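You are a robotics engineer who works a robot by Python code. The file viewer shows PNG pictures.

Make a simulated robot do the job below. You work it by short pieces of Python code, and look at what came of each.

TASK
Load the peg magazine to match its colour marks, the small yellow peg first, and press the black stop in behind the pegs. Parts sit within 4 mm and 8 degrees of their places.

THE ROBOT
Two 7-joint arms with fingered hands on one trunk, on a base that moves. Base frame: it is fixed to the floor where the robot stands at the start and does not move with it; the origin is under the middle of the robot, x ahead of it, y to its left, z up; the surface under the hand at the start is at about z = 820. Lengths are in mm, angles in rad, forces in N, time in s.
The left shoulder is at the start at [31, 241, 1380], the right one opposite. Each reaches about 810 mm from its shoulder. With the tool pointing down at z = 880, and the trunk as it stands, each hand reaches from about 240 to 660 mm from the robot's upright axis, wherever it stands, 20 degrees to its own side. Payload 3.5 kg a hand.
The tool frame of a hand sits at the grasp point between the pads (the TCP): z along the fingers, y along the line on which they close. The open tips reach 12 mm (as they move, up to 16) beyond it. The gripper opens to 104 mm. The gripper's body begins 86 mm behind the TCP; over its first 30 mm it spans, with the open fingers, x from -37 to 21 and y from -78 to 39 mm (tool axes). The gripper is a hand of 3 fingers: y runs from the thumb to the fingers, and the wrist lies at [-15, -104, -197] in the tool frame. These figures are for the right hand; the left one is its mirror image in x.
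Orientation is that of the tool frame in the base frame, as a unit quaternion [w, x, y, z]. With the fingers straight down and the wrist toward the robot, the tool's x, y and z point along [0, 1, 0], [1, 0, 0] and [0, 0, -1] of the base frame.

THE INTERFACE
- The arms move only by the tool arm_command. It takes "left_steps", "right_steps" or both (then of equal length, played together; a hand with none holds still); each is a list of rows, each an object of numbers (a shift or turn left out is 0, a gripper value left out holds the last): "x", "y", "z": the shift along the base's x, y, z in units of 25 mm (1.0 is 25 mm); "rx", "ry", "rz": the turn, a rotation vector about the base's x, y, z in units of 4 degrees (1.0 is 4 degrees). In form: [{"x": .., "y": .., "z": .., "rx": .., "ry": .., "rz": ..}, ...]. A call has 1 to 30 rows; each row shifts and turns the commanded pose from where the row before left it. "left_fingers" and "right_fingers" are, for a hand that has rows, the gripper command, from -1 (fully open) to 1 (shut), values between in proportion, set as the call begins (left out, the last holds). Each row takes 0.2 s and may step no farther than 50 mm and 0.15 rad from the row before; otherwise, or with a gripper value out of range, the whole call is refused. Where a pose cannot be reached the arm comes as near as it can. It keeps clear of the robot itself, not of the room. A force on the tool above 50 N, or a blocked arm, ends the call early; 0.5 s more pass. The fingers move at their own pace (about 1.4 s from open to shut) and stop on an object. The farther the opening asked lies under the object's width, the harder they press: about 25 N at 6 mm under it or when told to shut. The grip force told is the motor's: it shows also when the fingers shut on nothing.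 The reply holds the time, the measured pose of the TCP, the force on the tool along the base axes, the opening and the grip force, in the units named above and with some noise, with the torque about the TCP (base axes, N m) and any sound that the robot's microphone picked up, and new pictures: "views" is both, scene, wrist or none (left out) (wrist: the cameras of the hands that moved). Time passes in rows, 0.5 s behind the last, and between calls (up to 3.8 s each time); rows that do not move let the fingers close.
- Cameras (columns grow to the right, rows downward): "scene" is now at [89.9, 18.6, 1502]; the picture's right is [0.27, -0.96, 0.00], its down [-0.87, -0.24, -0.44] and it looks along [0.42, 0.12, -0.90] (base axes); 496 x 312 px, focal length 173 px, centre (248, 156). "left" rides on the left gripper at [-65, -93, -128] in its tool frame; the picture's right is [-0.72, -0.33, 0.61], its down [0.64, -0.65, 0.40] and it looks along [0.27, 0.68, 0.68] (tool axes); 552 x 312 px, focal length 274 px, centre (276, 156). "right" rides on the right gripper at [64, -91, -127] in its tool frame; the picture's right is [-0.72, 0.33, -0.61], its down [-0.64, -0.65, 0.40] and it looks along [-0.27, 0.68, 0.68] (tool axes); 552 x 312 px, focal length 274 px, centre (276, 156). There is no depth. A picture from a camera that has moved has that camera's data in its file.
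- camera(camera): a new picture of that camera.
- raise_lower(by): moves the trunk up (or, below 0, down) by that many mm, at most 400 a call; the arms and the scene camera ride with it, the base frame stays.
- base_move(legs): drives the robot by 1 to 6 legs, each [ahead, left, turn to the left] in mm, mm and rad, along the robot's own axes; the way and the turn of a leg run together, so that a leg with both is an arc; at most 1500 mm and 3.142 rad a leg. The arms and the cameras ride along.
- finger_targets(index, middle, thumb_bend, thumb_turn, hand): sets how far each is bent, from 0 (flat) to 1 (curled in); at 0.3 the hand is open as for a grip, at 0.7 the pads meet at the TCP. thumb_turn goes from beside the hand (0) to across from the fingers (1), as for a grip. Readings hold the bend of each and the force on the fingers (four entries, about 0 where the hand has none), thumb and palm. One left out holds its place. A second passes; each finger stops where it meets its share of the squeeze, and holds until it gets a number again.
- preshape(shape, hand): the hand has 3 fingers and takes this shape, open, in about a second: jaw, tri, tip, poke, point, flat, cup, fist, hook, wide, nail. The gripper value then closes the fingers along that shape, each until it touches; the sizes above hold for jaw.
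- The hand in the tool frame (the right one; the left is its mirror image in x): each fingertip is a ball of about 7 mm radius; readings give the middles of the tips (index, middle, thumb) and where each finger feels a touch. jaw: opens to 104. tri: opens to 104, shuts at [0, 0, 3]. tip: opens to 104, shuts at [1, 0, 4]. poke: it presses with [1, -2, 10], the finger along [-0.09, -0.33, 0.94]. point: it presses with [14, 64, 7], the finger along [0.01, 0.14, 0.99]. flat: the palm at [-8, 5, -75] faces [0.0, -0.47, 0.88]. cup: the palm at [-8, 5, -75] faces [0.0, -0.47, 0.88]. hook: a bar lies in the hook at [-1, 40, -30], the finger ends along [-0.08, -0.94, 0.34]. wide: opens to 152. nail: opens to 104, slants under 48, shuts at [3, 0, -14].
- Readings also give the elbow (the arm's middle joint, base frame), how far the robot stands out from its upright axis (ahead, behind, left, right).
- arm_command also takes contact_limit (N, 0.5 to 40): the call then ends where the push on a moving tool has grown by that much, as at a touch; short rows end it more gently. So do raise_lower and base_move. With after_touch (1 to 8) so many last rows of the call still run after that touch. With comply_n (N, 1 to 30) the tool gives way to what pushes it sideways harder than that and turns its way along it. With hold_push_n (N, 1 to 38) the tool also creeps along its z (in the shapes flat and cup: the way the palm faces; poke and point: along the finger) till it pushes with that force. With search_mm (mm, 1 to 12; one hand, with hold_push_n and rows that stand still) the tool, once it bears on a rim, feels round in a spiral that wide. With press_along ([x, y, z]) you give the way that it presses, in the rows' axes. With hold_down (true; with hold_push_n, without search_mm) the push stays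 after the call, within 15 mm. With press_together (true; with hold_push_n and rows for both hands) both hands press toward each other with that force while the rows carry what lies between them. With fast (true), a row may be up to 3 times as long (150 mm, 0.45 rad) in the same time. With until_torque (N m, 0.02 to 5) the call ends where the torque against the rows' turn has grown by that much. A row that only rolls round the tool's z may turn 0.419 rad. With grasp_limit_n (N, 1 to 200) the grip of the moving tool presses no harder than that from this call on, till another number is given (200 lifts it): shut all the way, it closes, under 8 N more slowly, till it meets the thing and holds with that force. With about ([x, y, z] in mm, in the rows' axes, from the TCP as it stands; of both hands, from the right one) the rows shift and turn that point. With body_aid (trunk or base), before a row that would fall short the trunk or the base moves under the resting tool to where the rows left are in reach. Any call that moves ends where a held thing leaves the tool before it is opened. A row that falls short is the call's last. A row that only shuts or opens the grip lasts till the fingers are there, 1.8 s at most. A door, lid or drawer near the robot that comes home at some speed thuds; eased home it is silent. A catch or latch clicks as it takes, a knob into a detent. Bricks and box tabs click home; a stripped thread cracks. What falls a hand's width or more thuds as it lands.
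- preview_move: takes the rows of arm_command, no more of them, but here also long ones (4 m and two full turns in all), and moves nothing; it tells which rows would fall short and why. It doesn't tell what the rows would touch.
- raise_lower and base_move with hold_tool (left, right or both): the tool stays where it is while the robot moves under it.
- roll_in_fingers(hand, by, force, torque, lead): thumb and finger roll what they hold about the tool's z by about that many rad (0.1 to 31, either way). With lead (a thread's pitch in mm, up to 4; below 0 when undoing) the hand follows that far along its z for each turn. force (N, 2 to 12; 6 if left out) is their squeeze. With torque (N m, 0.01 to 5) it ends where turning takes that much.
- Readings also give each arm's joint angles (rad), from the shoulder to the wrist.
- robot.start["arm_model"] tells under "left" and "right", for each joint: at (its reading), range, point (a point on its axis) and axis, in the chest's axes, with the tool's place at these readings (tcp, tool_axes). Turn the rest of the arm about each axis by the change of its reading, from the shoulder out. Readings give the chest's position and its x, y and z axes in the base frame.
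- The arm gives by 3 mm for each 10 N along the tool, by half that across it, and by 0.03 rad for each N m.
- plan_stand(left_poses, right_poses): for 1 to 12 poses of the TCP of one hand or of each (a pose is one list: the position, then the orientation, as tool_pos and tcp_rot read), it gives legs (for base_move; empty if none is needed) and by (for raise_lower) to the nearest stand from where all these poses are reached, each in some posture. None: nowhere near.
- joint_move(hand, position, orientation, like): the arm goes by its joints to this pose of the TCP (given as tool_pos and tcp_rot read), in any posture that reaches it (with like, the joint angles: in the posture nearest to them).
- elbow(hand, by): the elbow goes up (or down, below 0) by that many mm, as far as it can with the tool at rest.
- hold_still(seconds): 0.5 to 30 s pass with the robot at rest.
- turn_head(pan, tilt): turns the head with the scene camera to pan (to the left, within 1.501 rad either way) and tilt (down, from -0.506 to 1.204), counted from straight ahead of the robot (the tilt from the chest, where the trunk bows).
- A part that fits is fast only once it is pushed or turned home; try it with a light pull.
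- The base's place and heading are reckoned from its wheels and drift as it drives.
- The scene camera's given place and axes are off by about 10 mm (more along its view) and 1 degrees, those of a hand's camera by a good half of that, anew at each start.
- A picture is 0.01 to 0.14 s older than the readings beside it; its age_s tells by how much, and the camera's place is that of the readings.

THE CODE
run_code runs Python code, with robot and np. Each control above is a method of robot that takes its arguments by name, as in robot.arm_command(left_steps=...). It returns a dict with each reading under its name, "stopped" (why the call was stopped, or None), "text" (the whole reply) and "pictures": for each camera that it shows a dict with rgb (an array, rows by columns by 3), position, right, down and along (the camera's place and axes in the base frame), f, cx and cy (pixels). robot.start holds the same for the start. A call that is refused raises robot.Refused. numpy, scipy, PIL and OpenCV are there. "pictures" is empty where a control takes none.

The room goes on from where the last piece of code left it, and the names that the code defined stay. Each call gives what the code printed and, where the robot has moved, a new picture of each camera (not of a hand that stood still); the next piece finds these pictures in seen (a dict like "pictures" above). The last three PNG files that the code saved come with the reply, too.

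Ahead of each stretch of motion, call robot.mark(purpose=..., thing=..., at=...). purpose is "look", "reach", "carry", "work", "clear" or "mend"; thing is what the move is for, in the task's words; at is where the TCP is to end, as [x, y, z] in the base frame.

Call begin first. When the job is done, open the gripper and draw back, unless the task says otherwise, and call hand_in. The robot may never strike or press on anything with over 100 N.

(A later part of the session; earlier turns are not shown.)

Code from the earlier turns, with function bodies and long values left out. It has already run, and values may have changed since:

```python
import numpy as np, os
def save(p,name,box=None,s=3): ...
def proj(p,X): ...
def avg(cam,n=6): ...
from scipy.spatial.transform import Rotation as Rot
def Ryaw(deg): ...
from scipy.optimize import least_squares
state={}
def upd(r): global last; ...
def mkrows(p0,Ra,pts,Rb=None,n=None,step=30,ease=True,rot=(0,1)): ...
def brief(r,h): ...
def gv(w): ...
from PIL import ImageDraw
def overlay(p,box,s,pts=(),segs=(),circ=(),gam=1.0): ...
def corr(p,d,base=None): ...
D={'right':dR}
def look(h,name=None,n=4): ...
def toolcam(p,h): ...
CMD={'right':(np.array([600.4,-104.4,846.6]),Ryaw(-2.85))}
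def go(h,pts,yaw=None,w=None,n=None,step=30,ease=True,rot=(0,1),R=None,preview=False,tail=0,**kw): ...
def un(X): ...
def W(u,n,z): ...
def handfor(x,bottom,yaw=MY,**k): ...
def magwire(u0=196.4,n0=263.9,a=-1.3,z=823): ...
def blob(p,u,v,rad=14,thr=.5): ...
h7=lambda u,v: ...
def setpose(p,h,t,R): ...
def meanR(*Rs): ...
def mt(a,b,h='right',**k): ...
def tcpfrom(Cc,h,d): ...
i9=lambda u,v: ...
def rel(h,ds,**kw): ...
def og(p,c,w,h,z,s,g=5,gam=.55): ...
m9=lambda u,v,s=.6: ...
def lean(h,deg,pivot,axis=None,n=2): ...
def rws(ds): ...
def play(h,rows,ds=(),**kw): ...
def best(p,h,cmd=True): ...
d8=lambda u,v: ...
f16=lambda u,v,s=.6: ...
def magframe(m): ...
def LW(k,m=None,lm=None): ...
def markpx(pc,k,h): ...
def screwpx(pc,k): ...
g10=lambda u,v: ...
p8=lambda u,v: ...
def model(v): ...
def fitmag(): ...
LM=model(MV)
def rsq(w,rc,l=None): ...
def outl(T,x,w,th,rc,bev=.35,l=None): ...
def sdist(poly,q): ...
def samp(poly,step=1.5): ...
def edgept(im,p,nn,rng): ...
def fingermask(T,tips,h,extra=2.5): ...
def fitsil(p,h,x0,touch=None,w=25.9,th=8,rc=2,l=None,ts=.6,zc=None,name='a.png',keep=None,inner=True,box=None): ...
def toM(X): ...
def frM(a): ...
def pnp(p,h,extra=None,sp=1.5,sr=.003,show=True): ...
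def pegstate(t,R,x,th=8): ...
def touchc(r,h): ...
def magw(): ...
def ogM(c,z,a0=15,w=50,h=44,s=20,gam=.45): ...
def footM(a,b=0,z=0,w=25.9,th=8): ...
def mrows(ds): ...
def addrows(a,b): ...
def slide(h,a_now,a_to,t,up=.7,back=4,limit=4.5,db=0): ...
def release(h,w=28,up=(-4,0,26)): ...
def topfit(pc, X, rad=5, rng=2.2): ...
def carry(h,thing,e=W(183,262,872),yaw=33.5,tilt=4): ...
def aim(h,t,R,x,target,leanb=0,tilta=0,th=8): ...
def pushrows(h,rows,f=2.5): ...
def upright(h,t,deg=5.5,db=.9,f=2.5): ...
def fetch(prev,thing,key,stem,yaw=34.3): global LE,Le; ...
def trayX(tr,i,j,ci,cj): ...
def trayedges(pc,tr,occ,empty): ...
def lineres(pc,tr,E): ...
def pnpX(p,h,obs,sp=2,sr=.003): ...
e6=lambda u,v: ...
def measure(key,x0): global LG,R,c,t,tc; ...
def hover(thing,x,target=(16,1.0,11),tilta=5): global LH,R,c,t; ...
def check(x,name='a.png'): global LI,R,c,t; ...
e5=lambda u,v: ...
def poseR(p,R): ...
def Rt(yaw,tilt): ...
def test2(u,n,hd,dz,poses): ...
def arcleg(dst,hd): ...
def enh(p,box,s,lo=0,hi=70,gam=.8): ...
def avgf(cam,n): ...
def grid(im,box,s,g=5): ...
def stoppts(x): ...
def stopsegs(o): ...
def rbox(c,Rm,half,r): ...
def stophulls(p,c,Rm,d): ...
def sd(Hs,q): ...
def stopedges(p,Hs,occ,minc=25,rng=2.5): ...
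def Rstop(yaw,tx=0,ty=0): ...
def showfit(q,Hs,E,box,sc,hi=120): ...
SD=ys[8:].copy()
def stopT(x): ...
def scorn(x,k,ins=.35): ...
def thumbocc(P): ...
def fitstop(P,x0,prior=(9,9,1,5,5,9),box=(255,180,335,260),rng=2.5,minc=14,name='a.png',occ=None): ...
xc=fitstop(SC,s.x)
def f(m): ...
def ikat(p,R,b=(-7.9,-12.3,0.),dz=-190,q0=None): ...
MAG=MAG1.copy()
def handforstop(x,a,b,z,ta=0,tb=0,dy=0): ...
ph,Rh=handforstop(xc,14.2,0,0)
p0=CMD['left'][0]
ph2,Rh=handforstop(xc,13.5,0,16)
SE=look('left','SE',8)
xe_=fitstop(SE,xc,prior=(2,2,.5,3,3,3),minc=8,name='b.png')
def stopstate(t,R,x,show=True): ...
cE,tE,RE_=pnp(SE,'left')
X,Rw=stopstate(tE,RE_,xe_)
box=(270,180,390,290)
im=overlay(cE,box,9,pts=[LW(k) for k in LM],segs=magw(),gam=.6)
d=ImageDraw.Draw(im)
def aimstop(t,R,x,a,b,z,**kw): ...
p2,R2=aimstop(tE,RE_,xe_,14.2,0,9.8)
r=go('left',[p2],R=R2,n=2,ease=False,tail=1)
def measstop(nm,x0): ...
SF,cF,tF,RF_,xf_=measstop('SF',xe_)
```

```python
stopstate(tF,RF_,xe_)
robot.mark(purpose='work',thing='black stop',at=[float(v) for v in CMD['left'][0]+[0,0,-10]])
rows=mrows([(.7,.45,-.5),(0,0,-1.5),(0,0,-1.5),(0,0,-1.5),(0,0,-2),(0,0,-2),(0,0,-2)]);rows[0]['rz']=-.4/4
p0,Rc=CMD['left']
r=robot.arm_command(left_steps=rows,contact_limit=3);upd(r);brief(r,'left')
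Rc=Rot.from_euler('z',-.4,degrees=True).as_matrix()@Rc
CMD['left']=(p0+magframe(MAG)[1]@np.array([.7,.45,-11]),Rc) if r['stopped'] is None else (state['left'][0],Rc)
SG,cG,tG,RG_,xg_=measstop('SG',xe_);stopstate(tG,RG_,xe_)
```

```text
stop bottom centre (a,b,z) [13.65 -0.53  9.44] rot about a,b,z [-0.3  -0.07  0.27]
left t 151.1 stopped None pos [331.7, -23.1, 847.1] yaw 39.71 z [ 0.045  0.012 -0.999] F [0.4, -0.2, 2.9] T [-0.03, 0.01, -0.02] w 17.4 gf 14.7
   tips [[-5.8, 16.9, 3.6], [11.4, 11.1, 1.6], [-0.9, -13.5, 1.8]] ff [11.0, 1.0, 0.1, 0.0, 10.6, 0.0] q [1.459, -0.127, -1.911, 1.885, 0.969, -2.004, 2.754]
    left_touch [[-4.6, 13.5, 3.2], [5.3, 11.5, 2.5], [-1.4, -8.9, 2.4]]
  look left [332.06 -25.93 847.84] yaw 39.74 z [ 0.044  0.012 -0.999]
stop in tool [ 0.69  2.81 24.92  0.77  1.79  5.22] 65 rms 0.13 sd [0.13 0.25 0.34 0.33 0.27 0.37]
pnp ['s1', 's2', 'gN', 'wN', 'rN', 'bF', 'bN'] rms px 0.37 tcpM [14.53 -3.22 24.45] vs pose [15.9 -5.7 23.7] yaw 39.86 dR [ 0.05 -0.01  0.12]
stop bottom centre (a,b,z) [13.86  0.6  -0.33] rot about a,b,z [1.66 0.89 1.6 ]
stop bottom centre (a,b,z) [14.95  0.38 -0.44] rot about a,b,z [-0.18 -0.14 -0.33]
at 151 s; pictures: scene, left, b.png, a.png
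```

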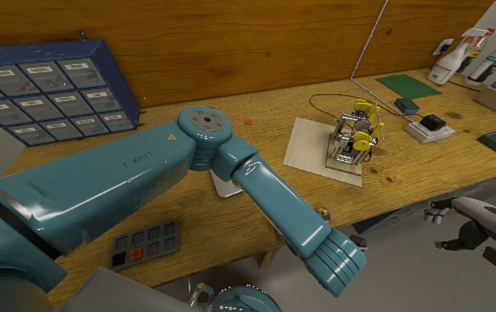

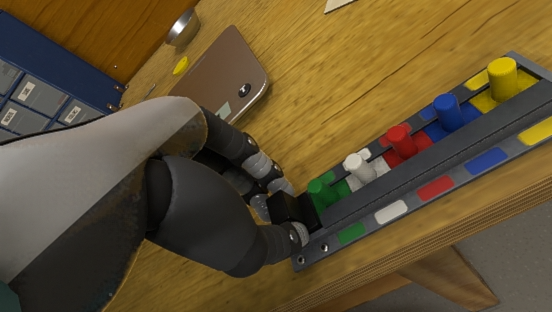

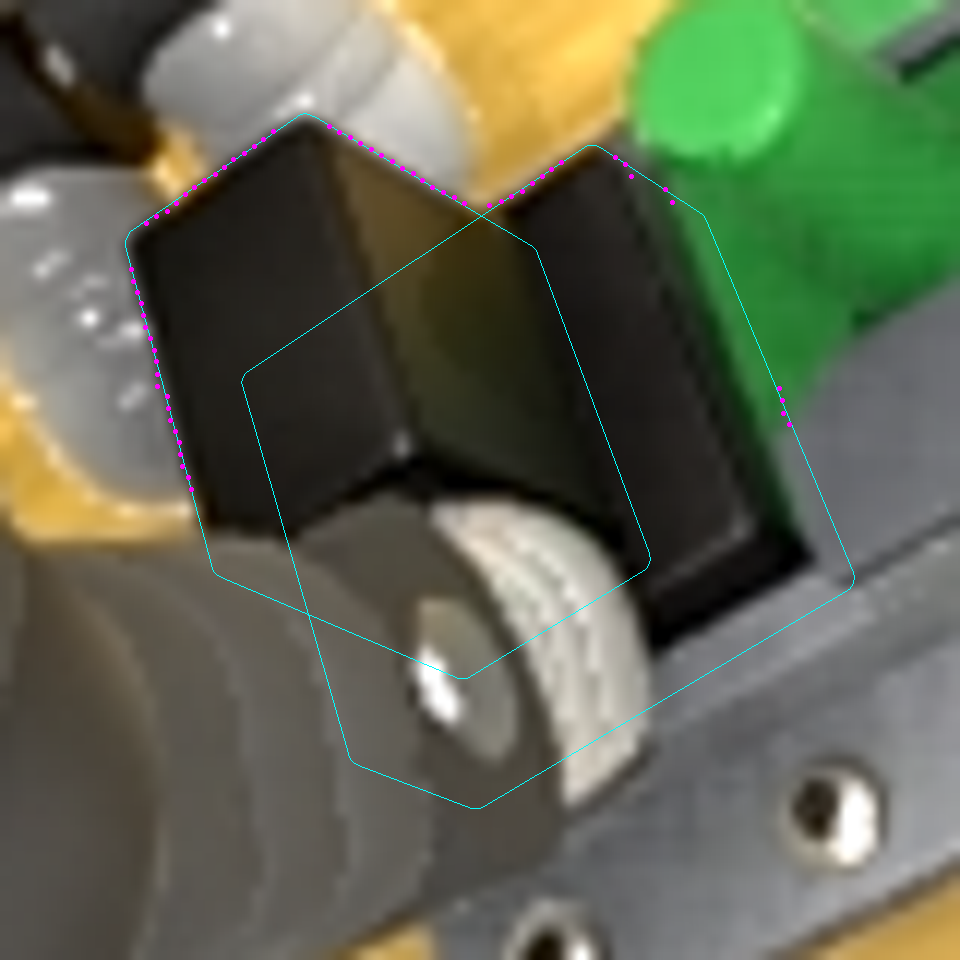

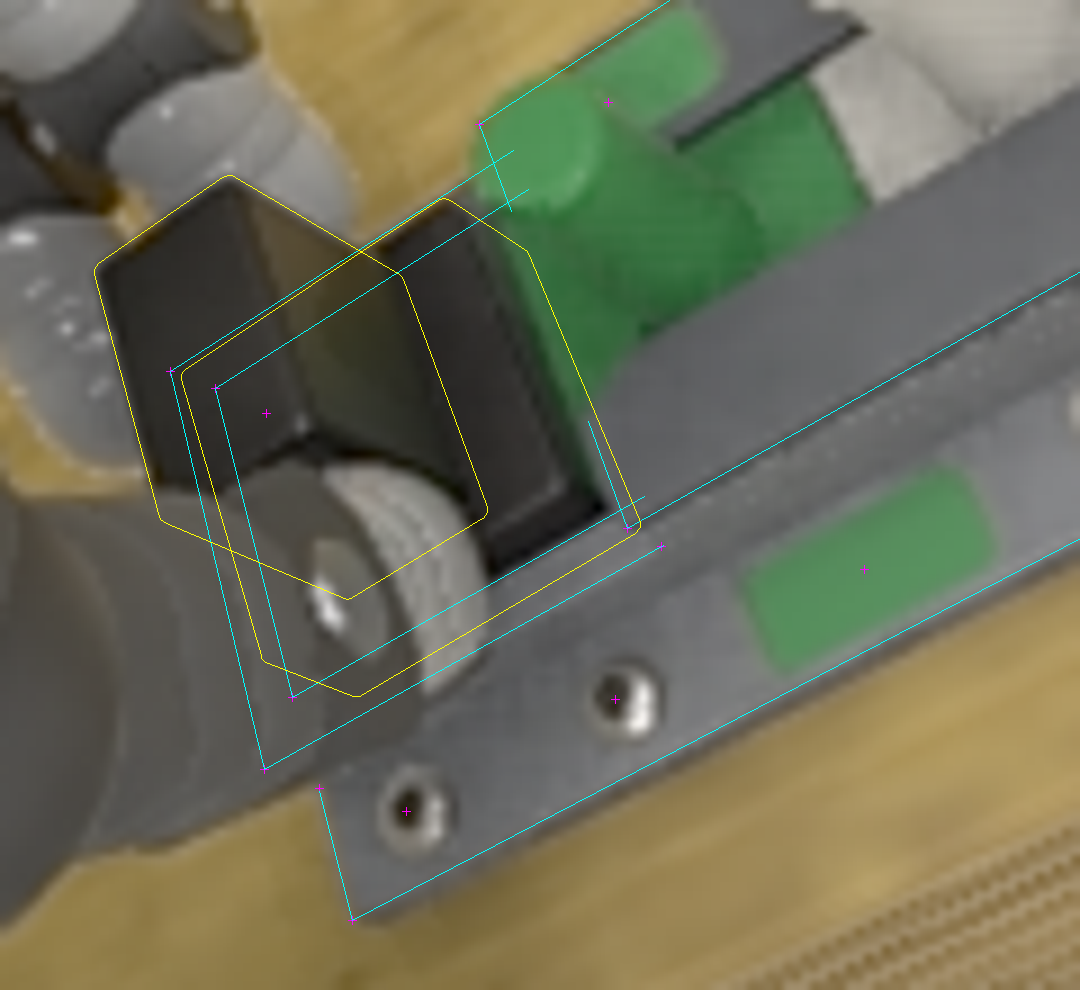

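```python
r=robot.arm_command(left_steps=[{}]*9,left_fingers=gv(8),grasp_limit_n=20,hold_push_n=15,press_along=[0,0,-1]);upd(r);print(r['text'][:1400])
CMD['left']=(state['left'][0],CMD['left'][1])
def stopM(c,P,y0=(14,0,0,0,0,0)):
    # fit stop in magazine frame from its top outline only
    B=magframe(MAG)[1];ps=lambda y:(frM(y[:3]),B@Rot.from_rotvec(np.radians(y[3:])).as_matrix())
    return ps
SH,cH,tH,RH_,xh_=measstop('SH',xg_)
```

```text
t: 153.4
left_tool_pos: [331.6, -23.8, 846.1]
left_tcp_rot: [0.019, 0.423, 0.906, 0.015]
left_contact_force: [-2.7, 1.3, 14.1]
left_mean force: [-2.34, 1.08, 14.35]
left_ft_torque: [-0.03, 0.0, 0.1]
left_grip_width: 15.8
left_grip_force: 20.5
left_shape: jaw
left_bend: [0.62, 0.7, 0.65, 1.0]
left_finger forces: [17.2, 1.2, 0.0, 0.0, 19.0, 0.0]
left_fingertips: [[-6.7, 16.6, 3.8], [11.0, 8.4, 1.1], [-1.2, -13.1, 1.3]]
left_touch: [[-6.4, 13.9, 3.6], [5.5, 8.5, 1.1], [-0.7, -8.3, 2.5]]
left_joint angles: [1.454, -0.127, -1.915, 1.885, 0.962, -2.005, 2.761]
left_elbow: [343.7, 165.7, 1103.9]
right_tool_pos: [388.8, -340.8, 934.2]
right_tcp_rot: [0.002, 0.707, 0.707, -0.004]
right_contact_force: [-0.6, -0.5, 1.1]
right_mean force: [0.13, 0.02, -0.16]
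right_ft_torque: [0.04, 0.0, -0.03]
right_grip_width: 40.8
right_grip_force: 0.1
right_shape: jaw
right_bend: [0.55, 0.55, 0.54, 1.0]
right_finger forces: [0.0, 0.0, 0.1, 0.1, 0.1, 0.0]
right_fingertips: [[6.1, 28.3, 2.4], [-10.3, 26.8, 3.4], [0.4, -28.5, 2.9]]
right_joint angles: [1.822, 1.56, -1.927, 2.438, -2.332, 1.058, -2.054]
right_elbow: [91.9, -550.3, 1178.3]
left joints allow a turn about the tool's z of: [0.175, -0.349]
trunk travel left (down, up): [-285.0, 469.0]
robot x, y, heading: [-11.4, -8.7, -0.0]
stands out: [461.0, 240.0, 300.0, 607.0]
chest position: [39.9, -9.0, 1191.5]
chest axes: [[0.9903, 0.0019, -0.1388], [-0.
  look left [331.1  -24.01 847.51] yaw 39.97 z [ 0.049  0.011 -0.999]
stop in tool [ 2.26  1.94 23.72  6.12  4.85  4.15] 98 rms 0.23 sd [0.1  0.12 0.27 0.54 0.17 0.29]
pnp ['s2', 'gF', 'gN', 'wN', 'rF', 'rN', 'bF', 'bN'] rms px 0.49 tcpM [13.81 -3.51 22.71] vs pose [13.76 -5.45 23.36] yaw 40.07 dR [ 0.03 -0.06  0.1 ]
stop bottom centre (a,b,z) [11.76 -0.74 -0.94] rot about a,b,z [-3.71  3.36  2.88]
at 153 s; pictures: scene, b.png, a.png
```

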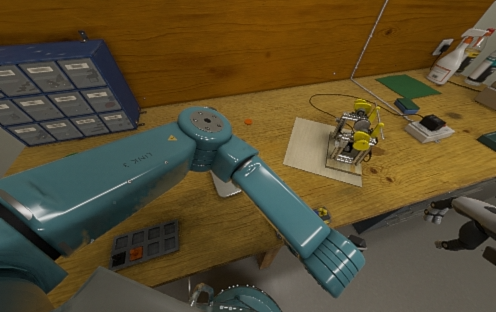

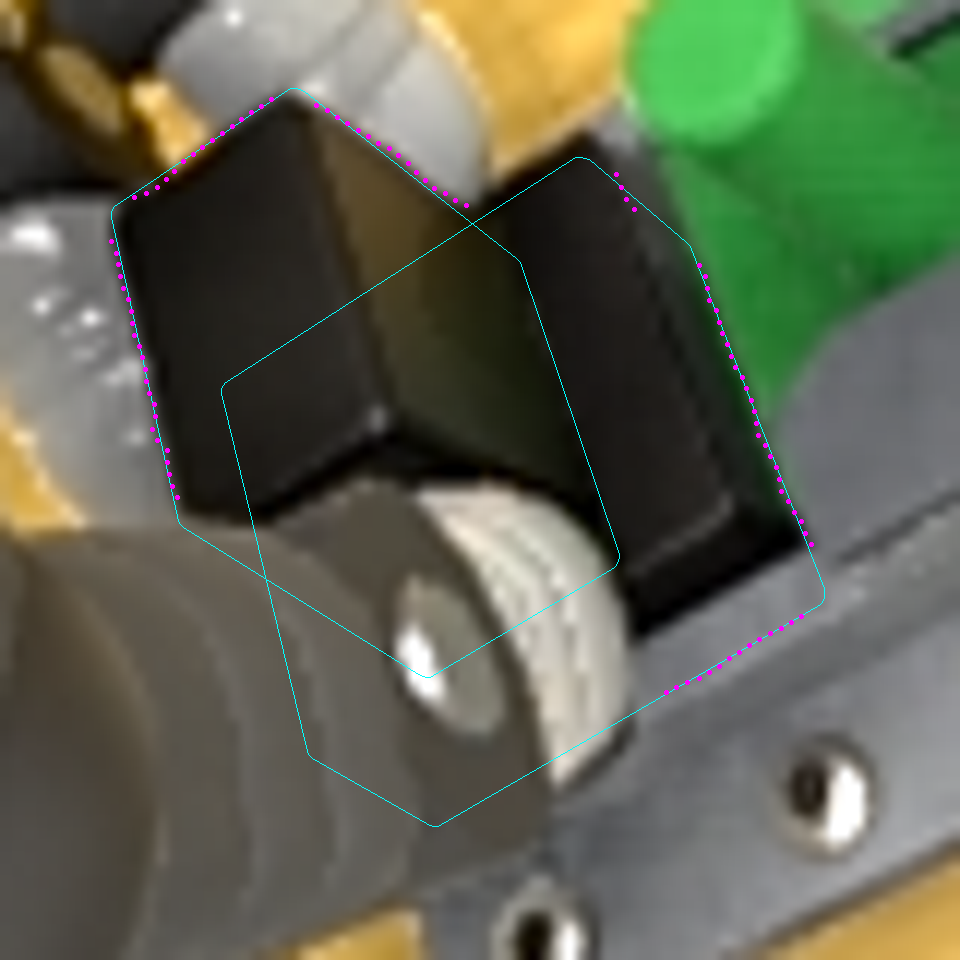

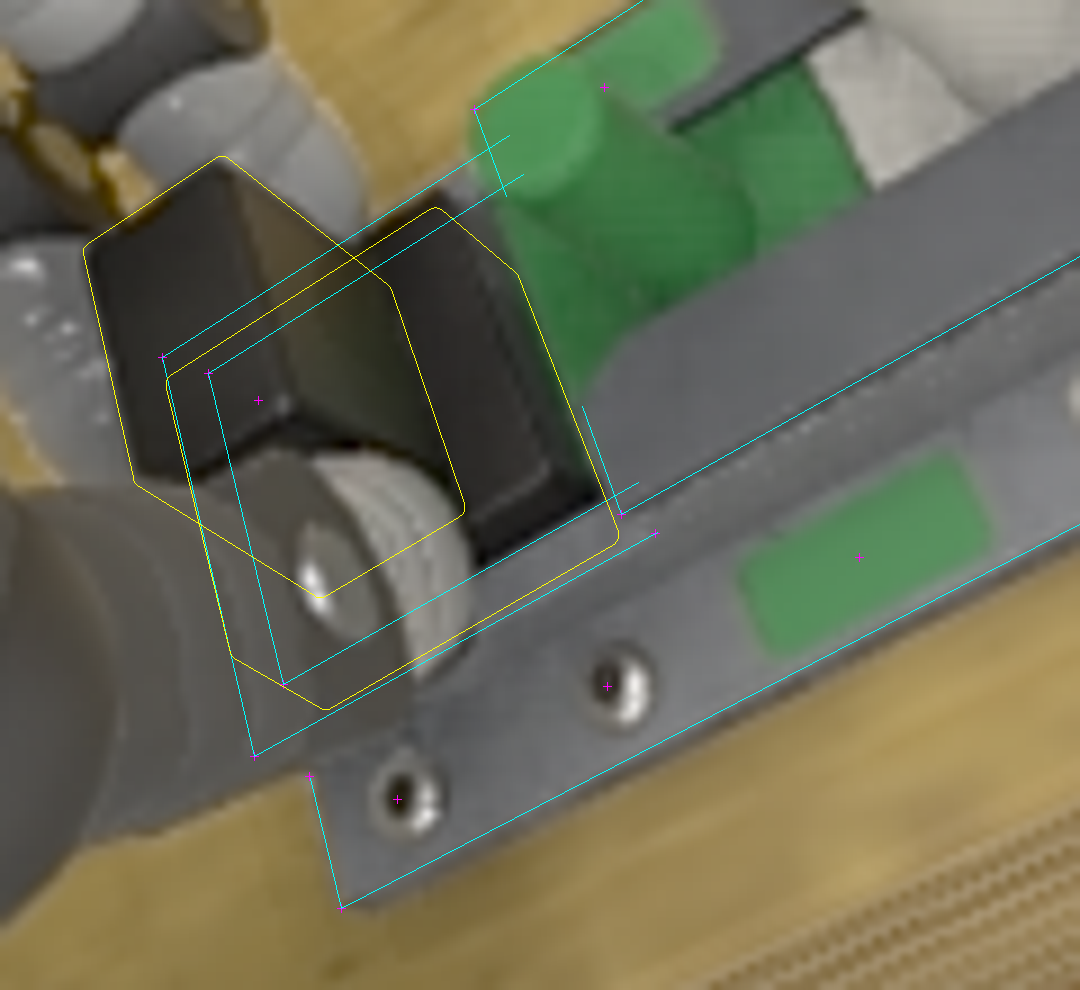

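```python
print(last['text'][1400:]);print([k for k in last if 'left' not in k and 'right' not in k])
def fitseat(c,P,hl,occ=None,name='a.png',box=(255,170,335,250),pr=(1,.7,3,2,2,3)):
    B=magframe(MAG)[1];ps=lambda y:(frM(y[:3]),B@Rot.from_rotvec(np.radians(y[3:])).as_matrix())
    y0=np.array([14.2,0,0,0,0,0.]);y=y0.copy();occ=occ or thumbocc(P)
    fx,fy,fh,hx,hy,hh,r_=SD
    loc={'h':np.array([hx/2,-hy/2,hh])+HO,'f':np.array([fx/2,-fy/2,fh])+HO}
    for it in range(4):
        X,Rw=ps(y);lim=proj(c,X+Rw@np.array([fx/2,fy/2,fh]))
        o2=lambda q:occ(q)|(q[:,0]>lim[0]-1)|((q[:,1]>lim[1]+33))
        E=stopedges(c,stophulls(c,X,Rw,SD),o2,minc=7,rng=2.5 if it<2 else 1.2)
        def f(y):
            X,Rw=ps(y);r=sd(stophulls(c,X,Rw,SD),E)/.25
            return np.r_[r/np.sqrt(1+r*r/9),(y-y0)/pr,np.concatenate([(proj(c,X+Rw@loc[k])-uv)/.3 for k,uv in hl.items()])]
        s=least_squares(f,y,x_scale=1.);y=s.x
    print('stop a,b,z,rot',y.round(2),len(E),'sd',np.sqrt(np.diag(np.linalg.inv(s.jac.T@s.jac))).round(2),s.fun[-4:].round(1))
    showfit(c,stophulls(c,*ps(y),SD),E,box,12).save(name);return y
# highlight offset from the free-hanging view
c=toolcam(SE,'left');X,Rw=stopT(xe_);fx,fy,fh,hx,hy,hh,r_=SD
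s=least_squares(lambda o:np.r_[proj(c,X+Rw@(np.array([hx/2,-hy/2,hh])+o))-(255+401/12,180+435/12),proj(c,X+Rw@(np.array([fx/2,-fy/2,fh])+o))-(255+748/12,180+522/12),(o[2]+.2)*5],[0,0,0]);HO=s.x;print(HO,s.fun.round(2))
fitseat(cG,SG,{'h':(255+402/12,180+443/12),'f':(255+741/12,180+524/12)},name='a.png')
fitseat(cH,SH,{'h':(255+378/12,180+418/12),'f':(255+725/12,180+506/12)},name='b.png')
```

```text
0019, 1.0, -0.0001], [0.1388, 0.0004, 0.9903]]
head pan, tilt: [0.3, 0.852]
['stopped', 'text', 't', 'robot x, y, heading', 'stands out', 'chest position', 'chest axes', 'head pan, tilt', 'pictures']
[-0.449  0.229 -0.197] [ 0.38 -0.11 -0.37  0.13  0.01]
stop a,b,z,rot [14.45  0.43 -0.41  1.08 -0.46  1.73] 58 sd [0.29 0.32 0.38 0.29 0.45 0.33] [ 0.7  0.6  0.2 -0.7]
stop a,b,z,rot [13.84  0.19 -0.48 -0.03 -0.31  2.07] 58 sd [0.32 0.33 0.38 0.3  0.5  0.34] [ 1.2  0.1 -0.6 -0.4]
at 153 s; pictures: a.png, b.png
```

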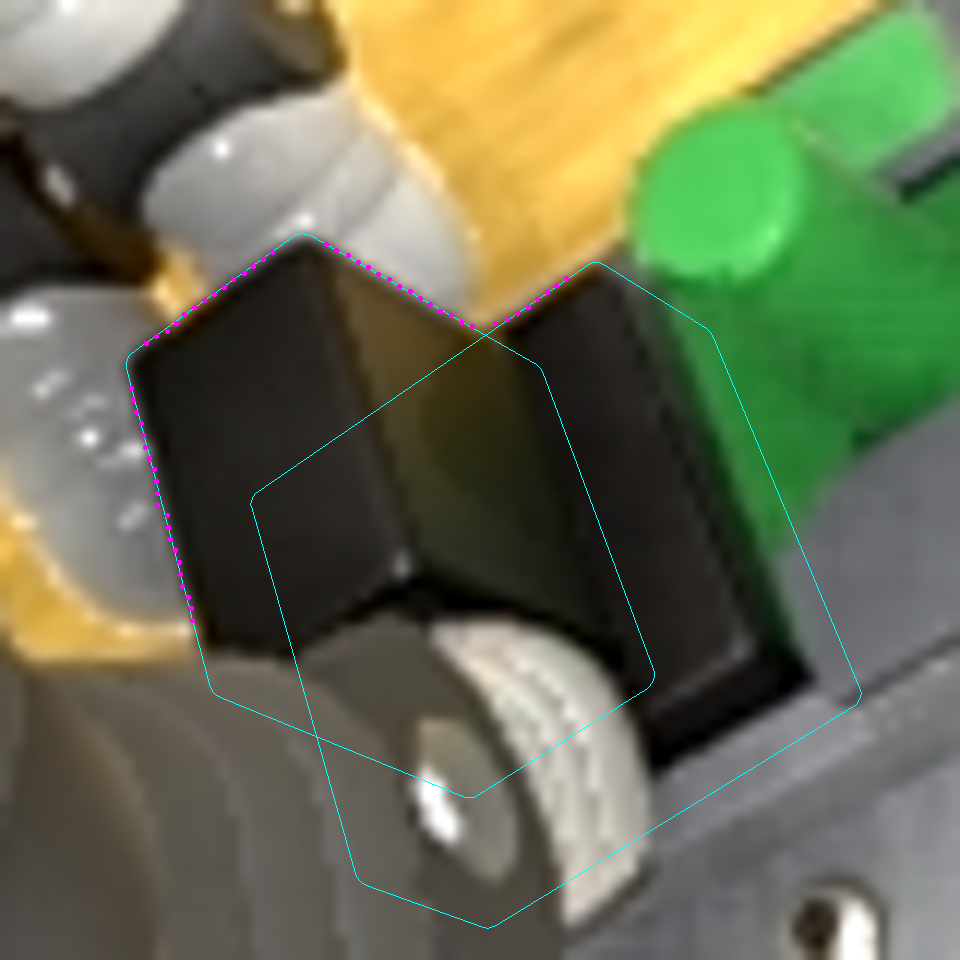

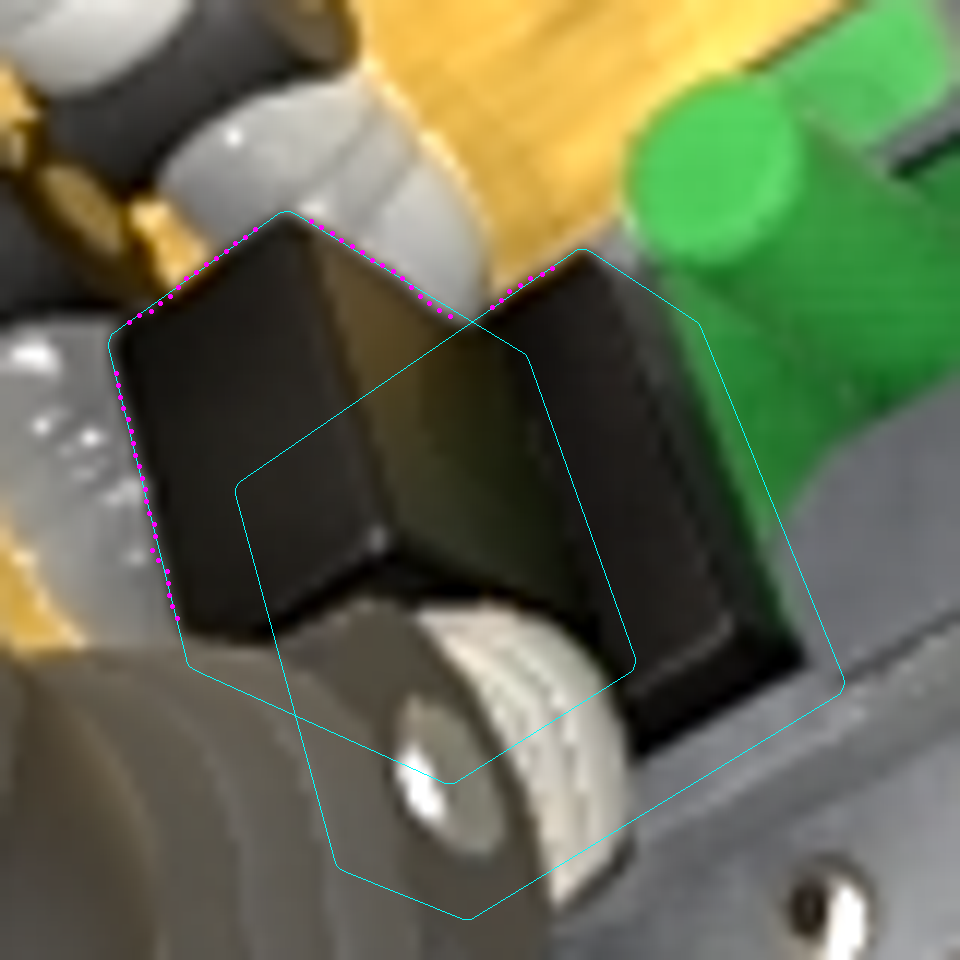

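```python
rr=robot.camera(camera='left');print(rr.keys());print(rr['text'][:600])
```

```text
dict_keys(['stopped', 'text', 'taken', 'pictures'])
taken
at 153 s; pictures: none, as the robot has not moved
```

```python
r=robot.arm_command(left_steps=mrows([(0,0,1.5),(0,0,1.5)])+[{}]*3);upd(r);brief(r,'left')
SI=look('left','SI',8);SI['rgb']=avgf('left',20);cI,tI,RI_=pnp(SI,'left',sp=2)
box=(255,170,335,250);grid(overlay(enh(SI,box,12,3,120),box,12),box,12).save('a.png')
```

```text
left t 154.7 stopped None pos [331.6, -23.8, 846.6] yaw 39.82 z [ 0.046  0.014 -0.999] F [-1.1, 0.0, 7.7] T [-0.01, -0.03, 0.08] w 15.7 gf 20.3
   tips [[-6.2, 17.0, 4.0], [11.0, 8.4, 1.1], [-1.2, -13.1, 1.3]] ff [16.3, 1.3, 0.0, 0.0, 17.2, 0.0] q [1.454, -0.126, -1.911, 1.887, 0.963, -2.007, 2.758]
    left_mean force [-1.11, 0.93, 8.41]
    left_touch [[-5.7, 13.3, 2.8], [4.8, 7.3, 1.1], [-1.0, -7.2, 2.2]]
    right_mean force [-0.01, -0.07, 0.23]
  look left [330.4  -24.39 847.81] yaw 39.92 z [ 0.045  0.013 -0.999]
pnp ['s1', 's2', 'gN', 'wN', 'rF', 'rN', 'bF', 'bN'] rms px 0.40 tcpM [13.74 -3.66 23.5 ] vs pose [13.7  -6.25 23.67] yaw 40.08 dR [ 0.04 -0.07  0.16]
at 155 s; pictures: scene, a.png
```

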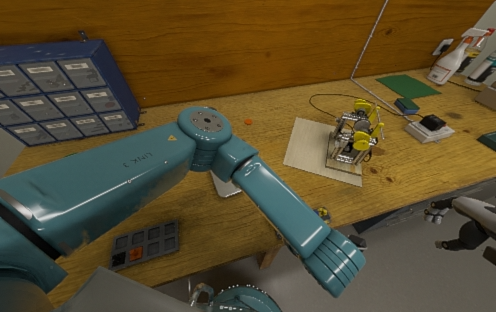

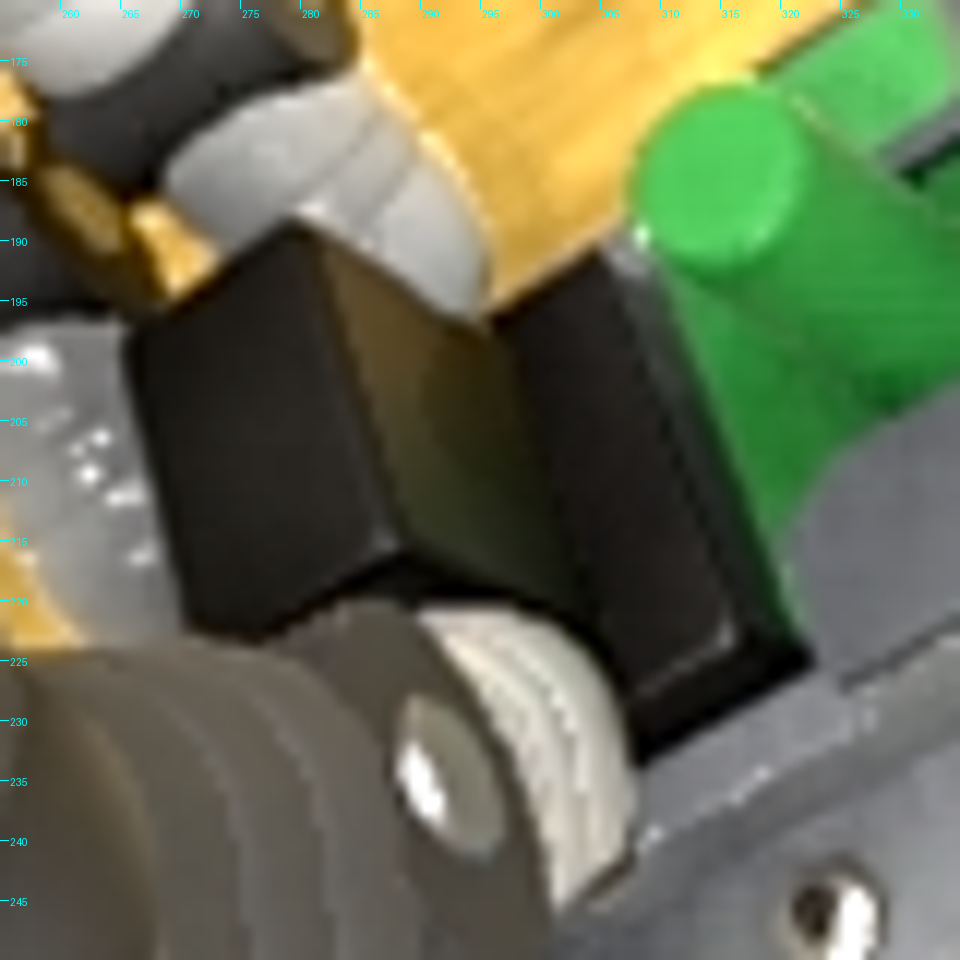

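```python
r=robot.arm_command(left_steps=mrows([(0,0,2.5),(0,0,2),(0,0,1.5)])+[{}]*3);upd(r);brief(r,'left')
SJ=look('left','SJ',8);SJ['rgb']=avgf('left',20);cJ,tJ,RJ_=pnp(SJ,'left',sp=2)
box=(255,170,335,250);grid(overlay(enh(SJ,box,12,3,120),box,12),box,12).save('a.png')
```

```text
left t 156.0 stopped None pos [330.8, -24.5, 848.6] yaw 39.71 z [ 0.041  0.012 -0.999] F [0.2, -0.9, -2.9] T [-0.05, 0.01, 0.03] w 15.5 gf 19.9
   tips [[-4.7, 16.7, 3.6], [11.0, 8.4, 1.1], [0.7, -12.9, 1.1]] ff [15.1, 2.9, 0.0, 0.1, 15.0, 0.1] q [1.456, -0.126, -1.908, 1.887, 0.965, -2.009, 2.754]
    left_mean force [0.1, -0.46, -2.47]
    left_touch [[-5.1, 13.0, 3.2], [6.3, 7.7, 1.3], [-0.5, -8.5, 3.1]]
    right_mean force [-0.21, 0.15, 0.01]
  look left [331.47 -24.38 850.08] yaw 39.83 z [ 0.04   0.013 -0.999]
pnp ['s1', 's2', 'gN', 'wN', 'rF', 'rN', 'bF', 'bN'] rms px 0.38 tcpM [14.46 -3.39 24.51] vs pose [14.27 -5.35 25.94] yaw 40.00 dR [ 0.02 -0.08  0.16]
at 156 s; pictures: scene, a.png
```

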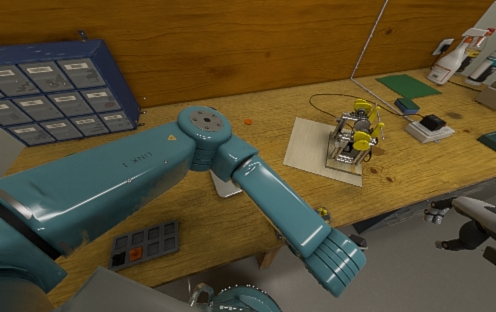

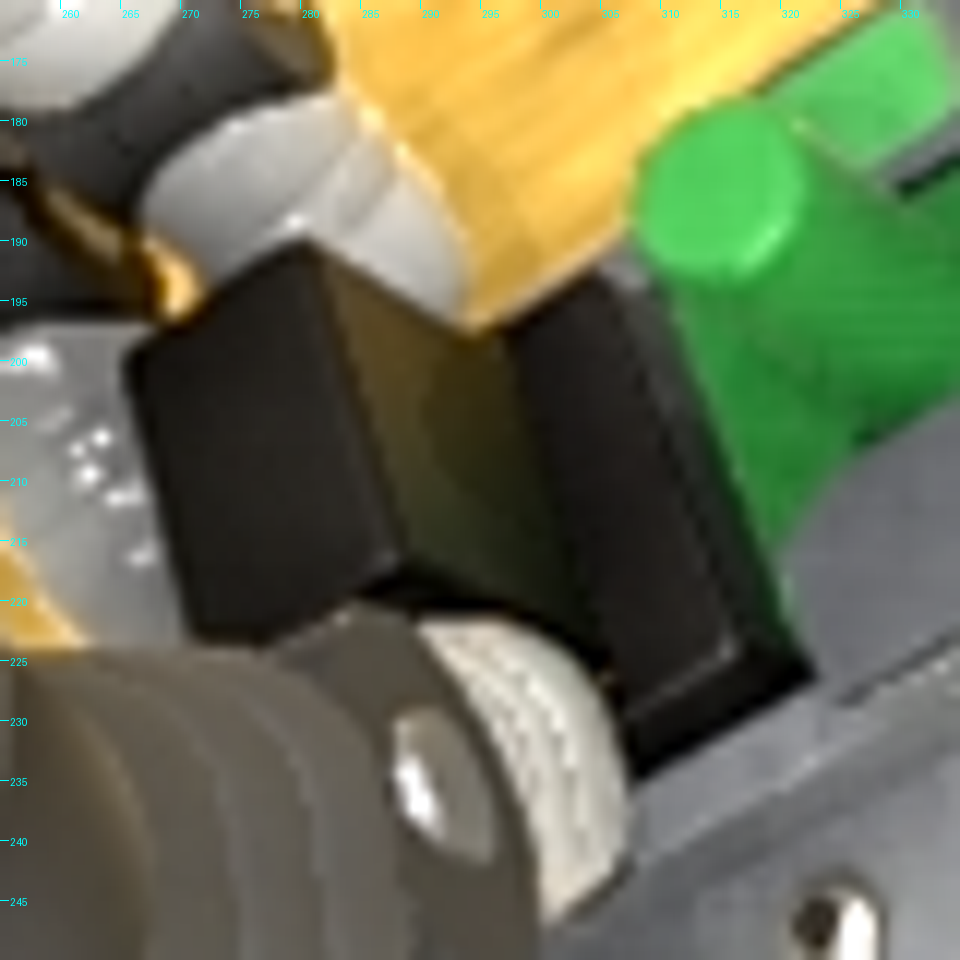

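```python
fitseat(cI,SI,{'h':(255+385/12,180+(540-120)/12),'f':(255+727/12,180+(630-120)/12)},name='a.png')
fitseat(cJ,SJ,{'h':(255+385/12,180+(556-120)/12),'f':(255+728/12,180+(648-120)/12)},name='a.png')
CMD['left']=(state['left'][0],CMD['left'][1]);p0,Rc=CMD['left'];print(un(p0))
pe=W(165,315,935);Re=Ryaw(25)
rows=[{}]*4+mkrows(p0,Rc,[p0+W(-1,0,22),p0+W(-12,14,55),pe],Re,n=7,rot=(.3,1))
print(robot.preview_move(left_steps=rows)['text'])
q=dict(SJ);setpose(q,'left',pe,Re);q=corr(q,D['left']);print([proj(q,frM(v)).round() for v in[(14,0,30),(0,-17,0),(80,0,10),(159,0,10)]])
```

```text
stop a,b,z,rot [13.49  0.39 -0.52  0.18 -0.11  1.87] 59 sd [0.31 0.32 0.38 0.29 0.49 0.33] [ 1.1  0.8 -0.  -0.7]
stop a,b,z,rot [13.66  0.27 -0.57 -0.2  -0.45  1.63] 57 sd [0.3  0.32 0.39 0.3  0.47 0.34] [ 1.2  1.3 -0.  -1.4]
[205.568 261.164 850.083]
every row is in reach
left fingertips at the last pose, as now bent (base frame): [[371.0, 42.0, 930.0], [357.0, 53.0, 933.0], [342.0, 34.0, 932.0]]
[array([431., 256.]), array([446., 296.]), array([513., 195.]), array([617., 106.])]
at 156 s; pictures: scene, a.png
```

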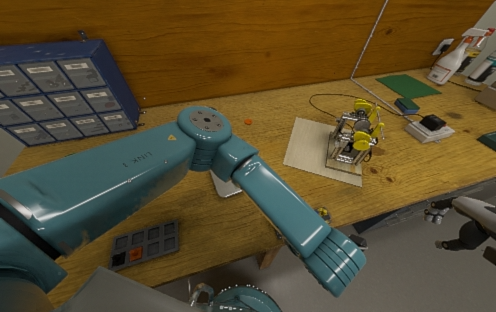

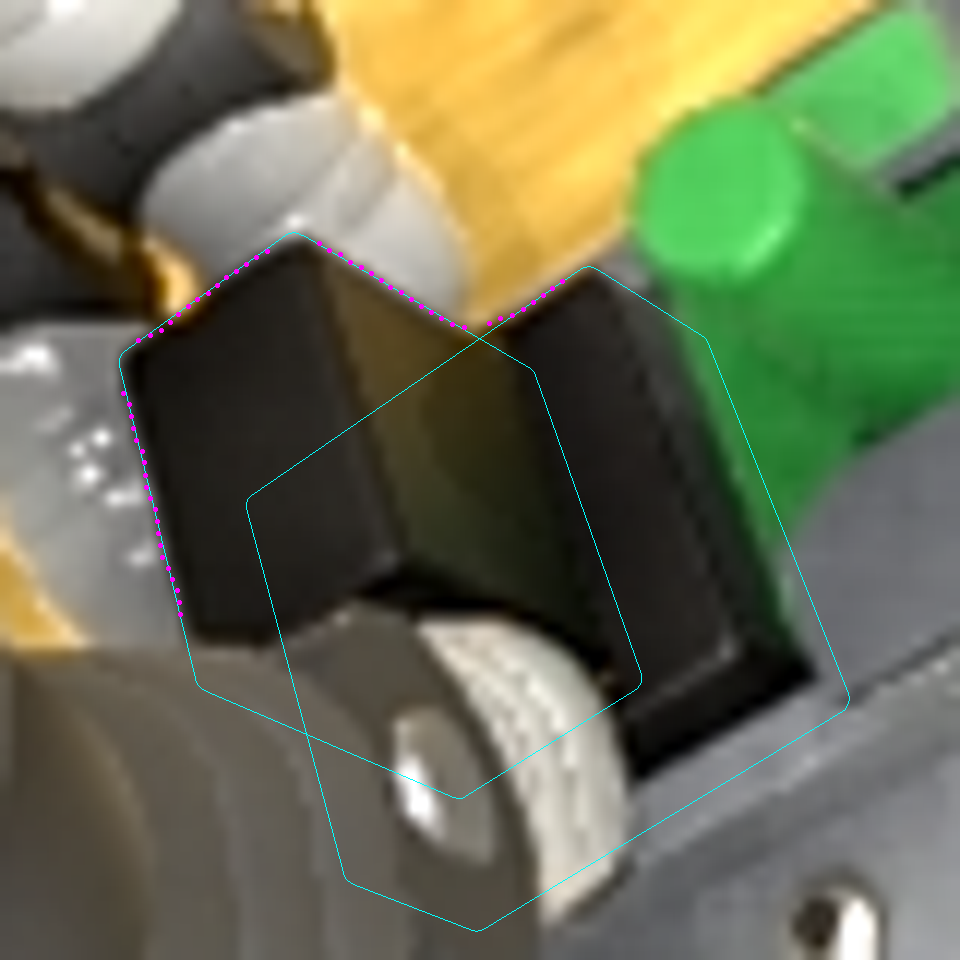

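```python
pe=W(205,285,965);Re=Ryaw(25)
q=dict(SJ);setpose(q,'left',pe,Re);q=corr(q,D['left']);print([proj(q,frM(v)).round() for v in[(14,0,30),(0,-17,0),(80,0,10),(159,0,10)]])
rows=mrows([(0,0,-1)])+[{}]*4+mkrows(p0+[0,0,-1],Rc,[p0+W(-1,0,24),p0+W(-2,8,60),pe],Re,n=7,rot=(.3,1))
t=robot.preview_move(left_steps=rows)['text'];print(t)
if t.startswith('every row'):
    robot.mark(purpose='clear',thing='black stop',at=[float(v) for v in pe])
    r=robot.arm_command(left_steps=rows,left_fingers=gv(60));upd(r);brief(r,'left');CMD['left']=(pe,Re)
    SK=look('left','SK',8);SK['rgb']=avgf('left',20);save(SK,'l.png',s=3)
```

```text
[array([374., 265.]), array([389., 296.]), array([440., 217.]), array([516., 149.])]
every row is in reach
left fingertips at the last pose, as now bent (base frame): [[369.0, -8.0, 960.0], [355.0, 3.0, 963.0], [339.0, -16.0, 962.0]]
left t 158.9 stopped None pos [351.7, -11.3, 964.0] yaw 24.81 z [-0.003 -0.001 -1.   ] F [-0.3, -0.1, 0.2] T [-0.01, -0.01, 0.0] w 59.3 gf 0.0
   tips [[-5.8, 38.0, 3.9], [11.1, 36.9, 4.5], [-0.2, -37.9, 4.1]] ff [0.1, 0.1, 0.0, 0.1, 0.1, 0.0] q [1.864, 0.01, -1.785, 2.121, 1.222, -1.84, 2.519]
  look left [351.79 -11.71 965.82] yaw 24.80 z [ 0.003  0.001 -1.   ]
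at 159 s; pictures: scene, left, l.png
```

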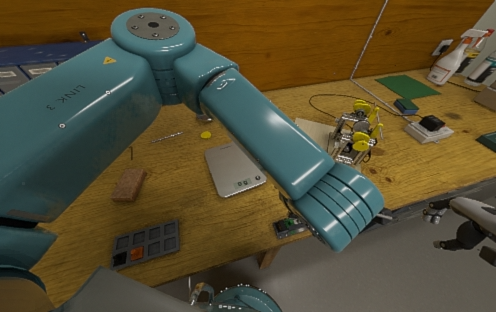

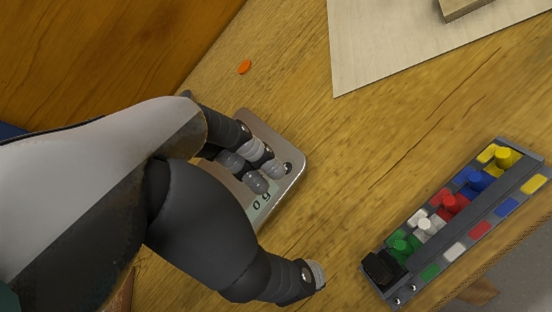

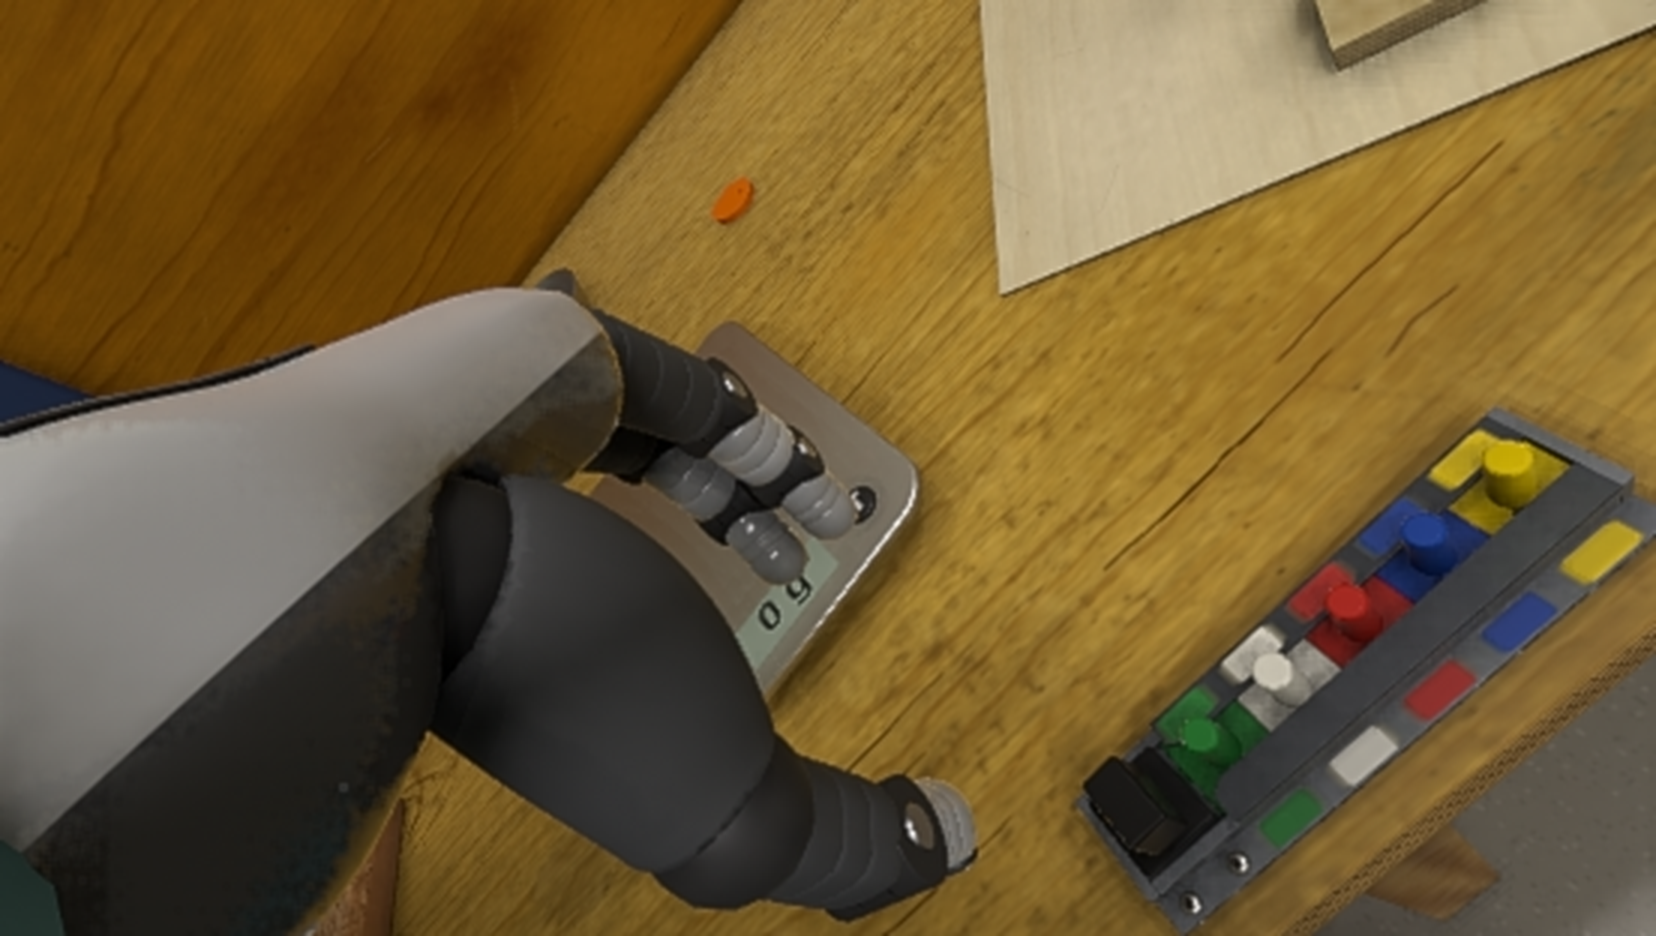

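```python
cK,tK,RK_=pnp(SK,'left',sp=2)
B=magframe(MAG)[1];box=(350,125,552,312);sc=6
segs=[[frM((a,-7,8.5)),frM((a,8,8.5))] for a in 28.27+26.125*np.arange(6)]
im=overlay(cK,box,sc,pts=[frM((41.33+26.125*i,0,29)) for i in range(5)],segs=segs,gam=.6);d=ImageDraw.Draw(im)
for v,e in stophulls(cK,frM((13.7,.3,-.4)),B@Rot.from_euler('z',1.8,degrees=True).as_matrix(),SD): d.line([tuple(q) for q in (np.r_[v,v[:1]]-box[:2])*sc],fill=(255,255,0))
im.save('a.png')
st=robot.start['pictures']['scene'];save(st,'b.png',s=3);save(avg('scene',6),'c.png',s=3)
```

```text
pnp ['s1', 's2', 'gF', 'gN', 'wN', 'rN', 'bF', 'bN', 'yN'] rms px 0.39 tcpM [ 13.82  19.49 140.79] vs pose [ 14.73  18.6  141.68] yaw 25.01 dR [ 0.03 -0.03  0.21]
at 159 s; pictures: a.png, b.png, c.png
```

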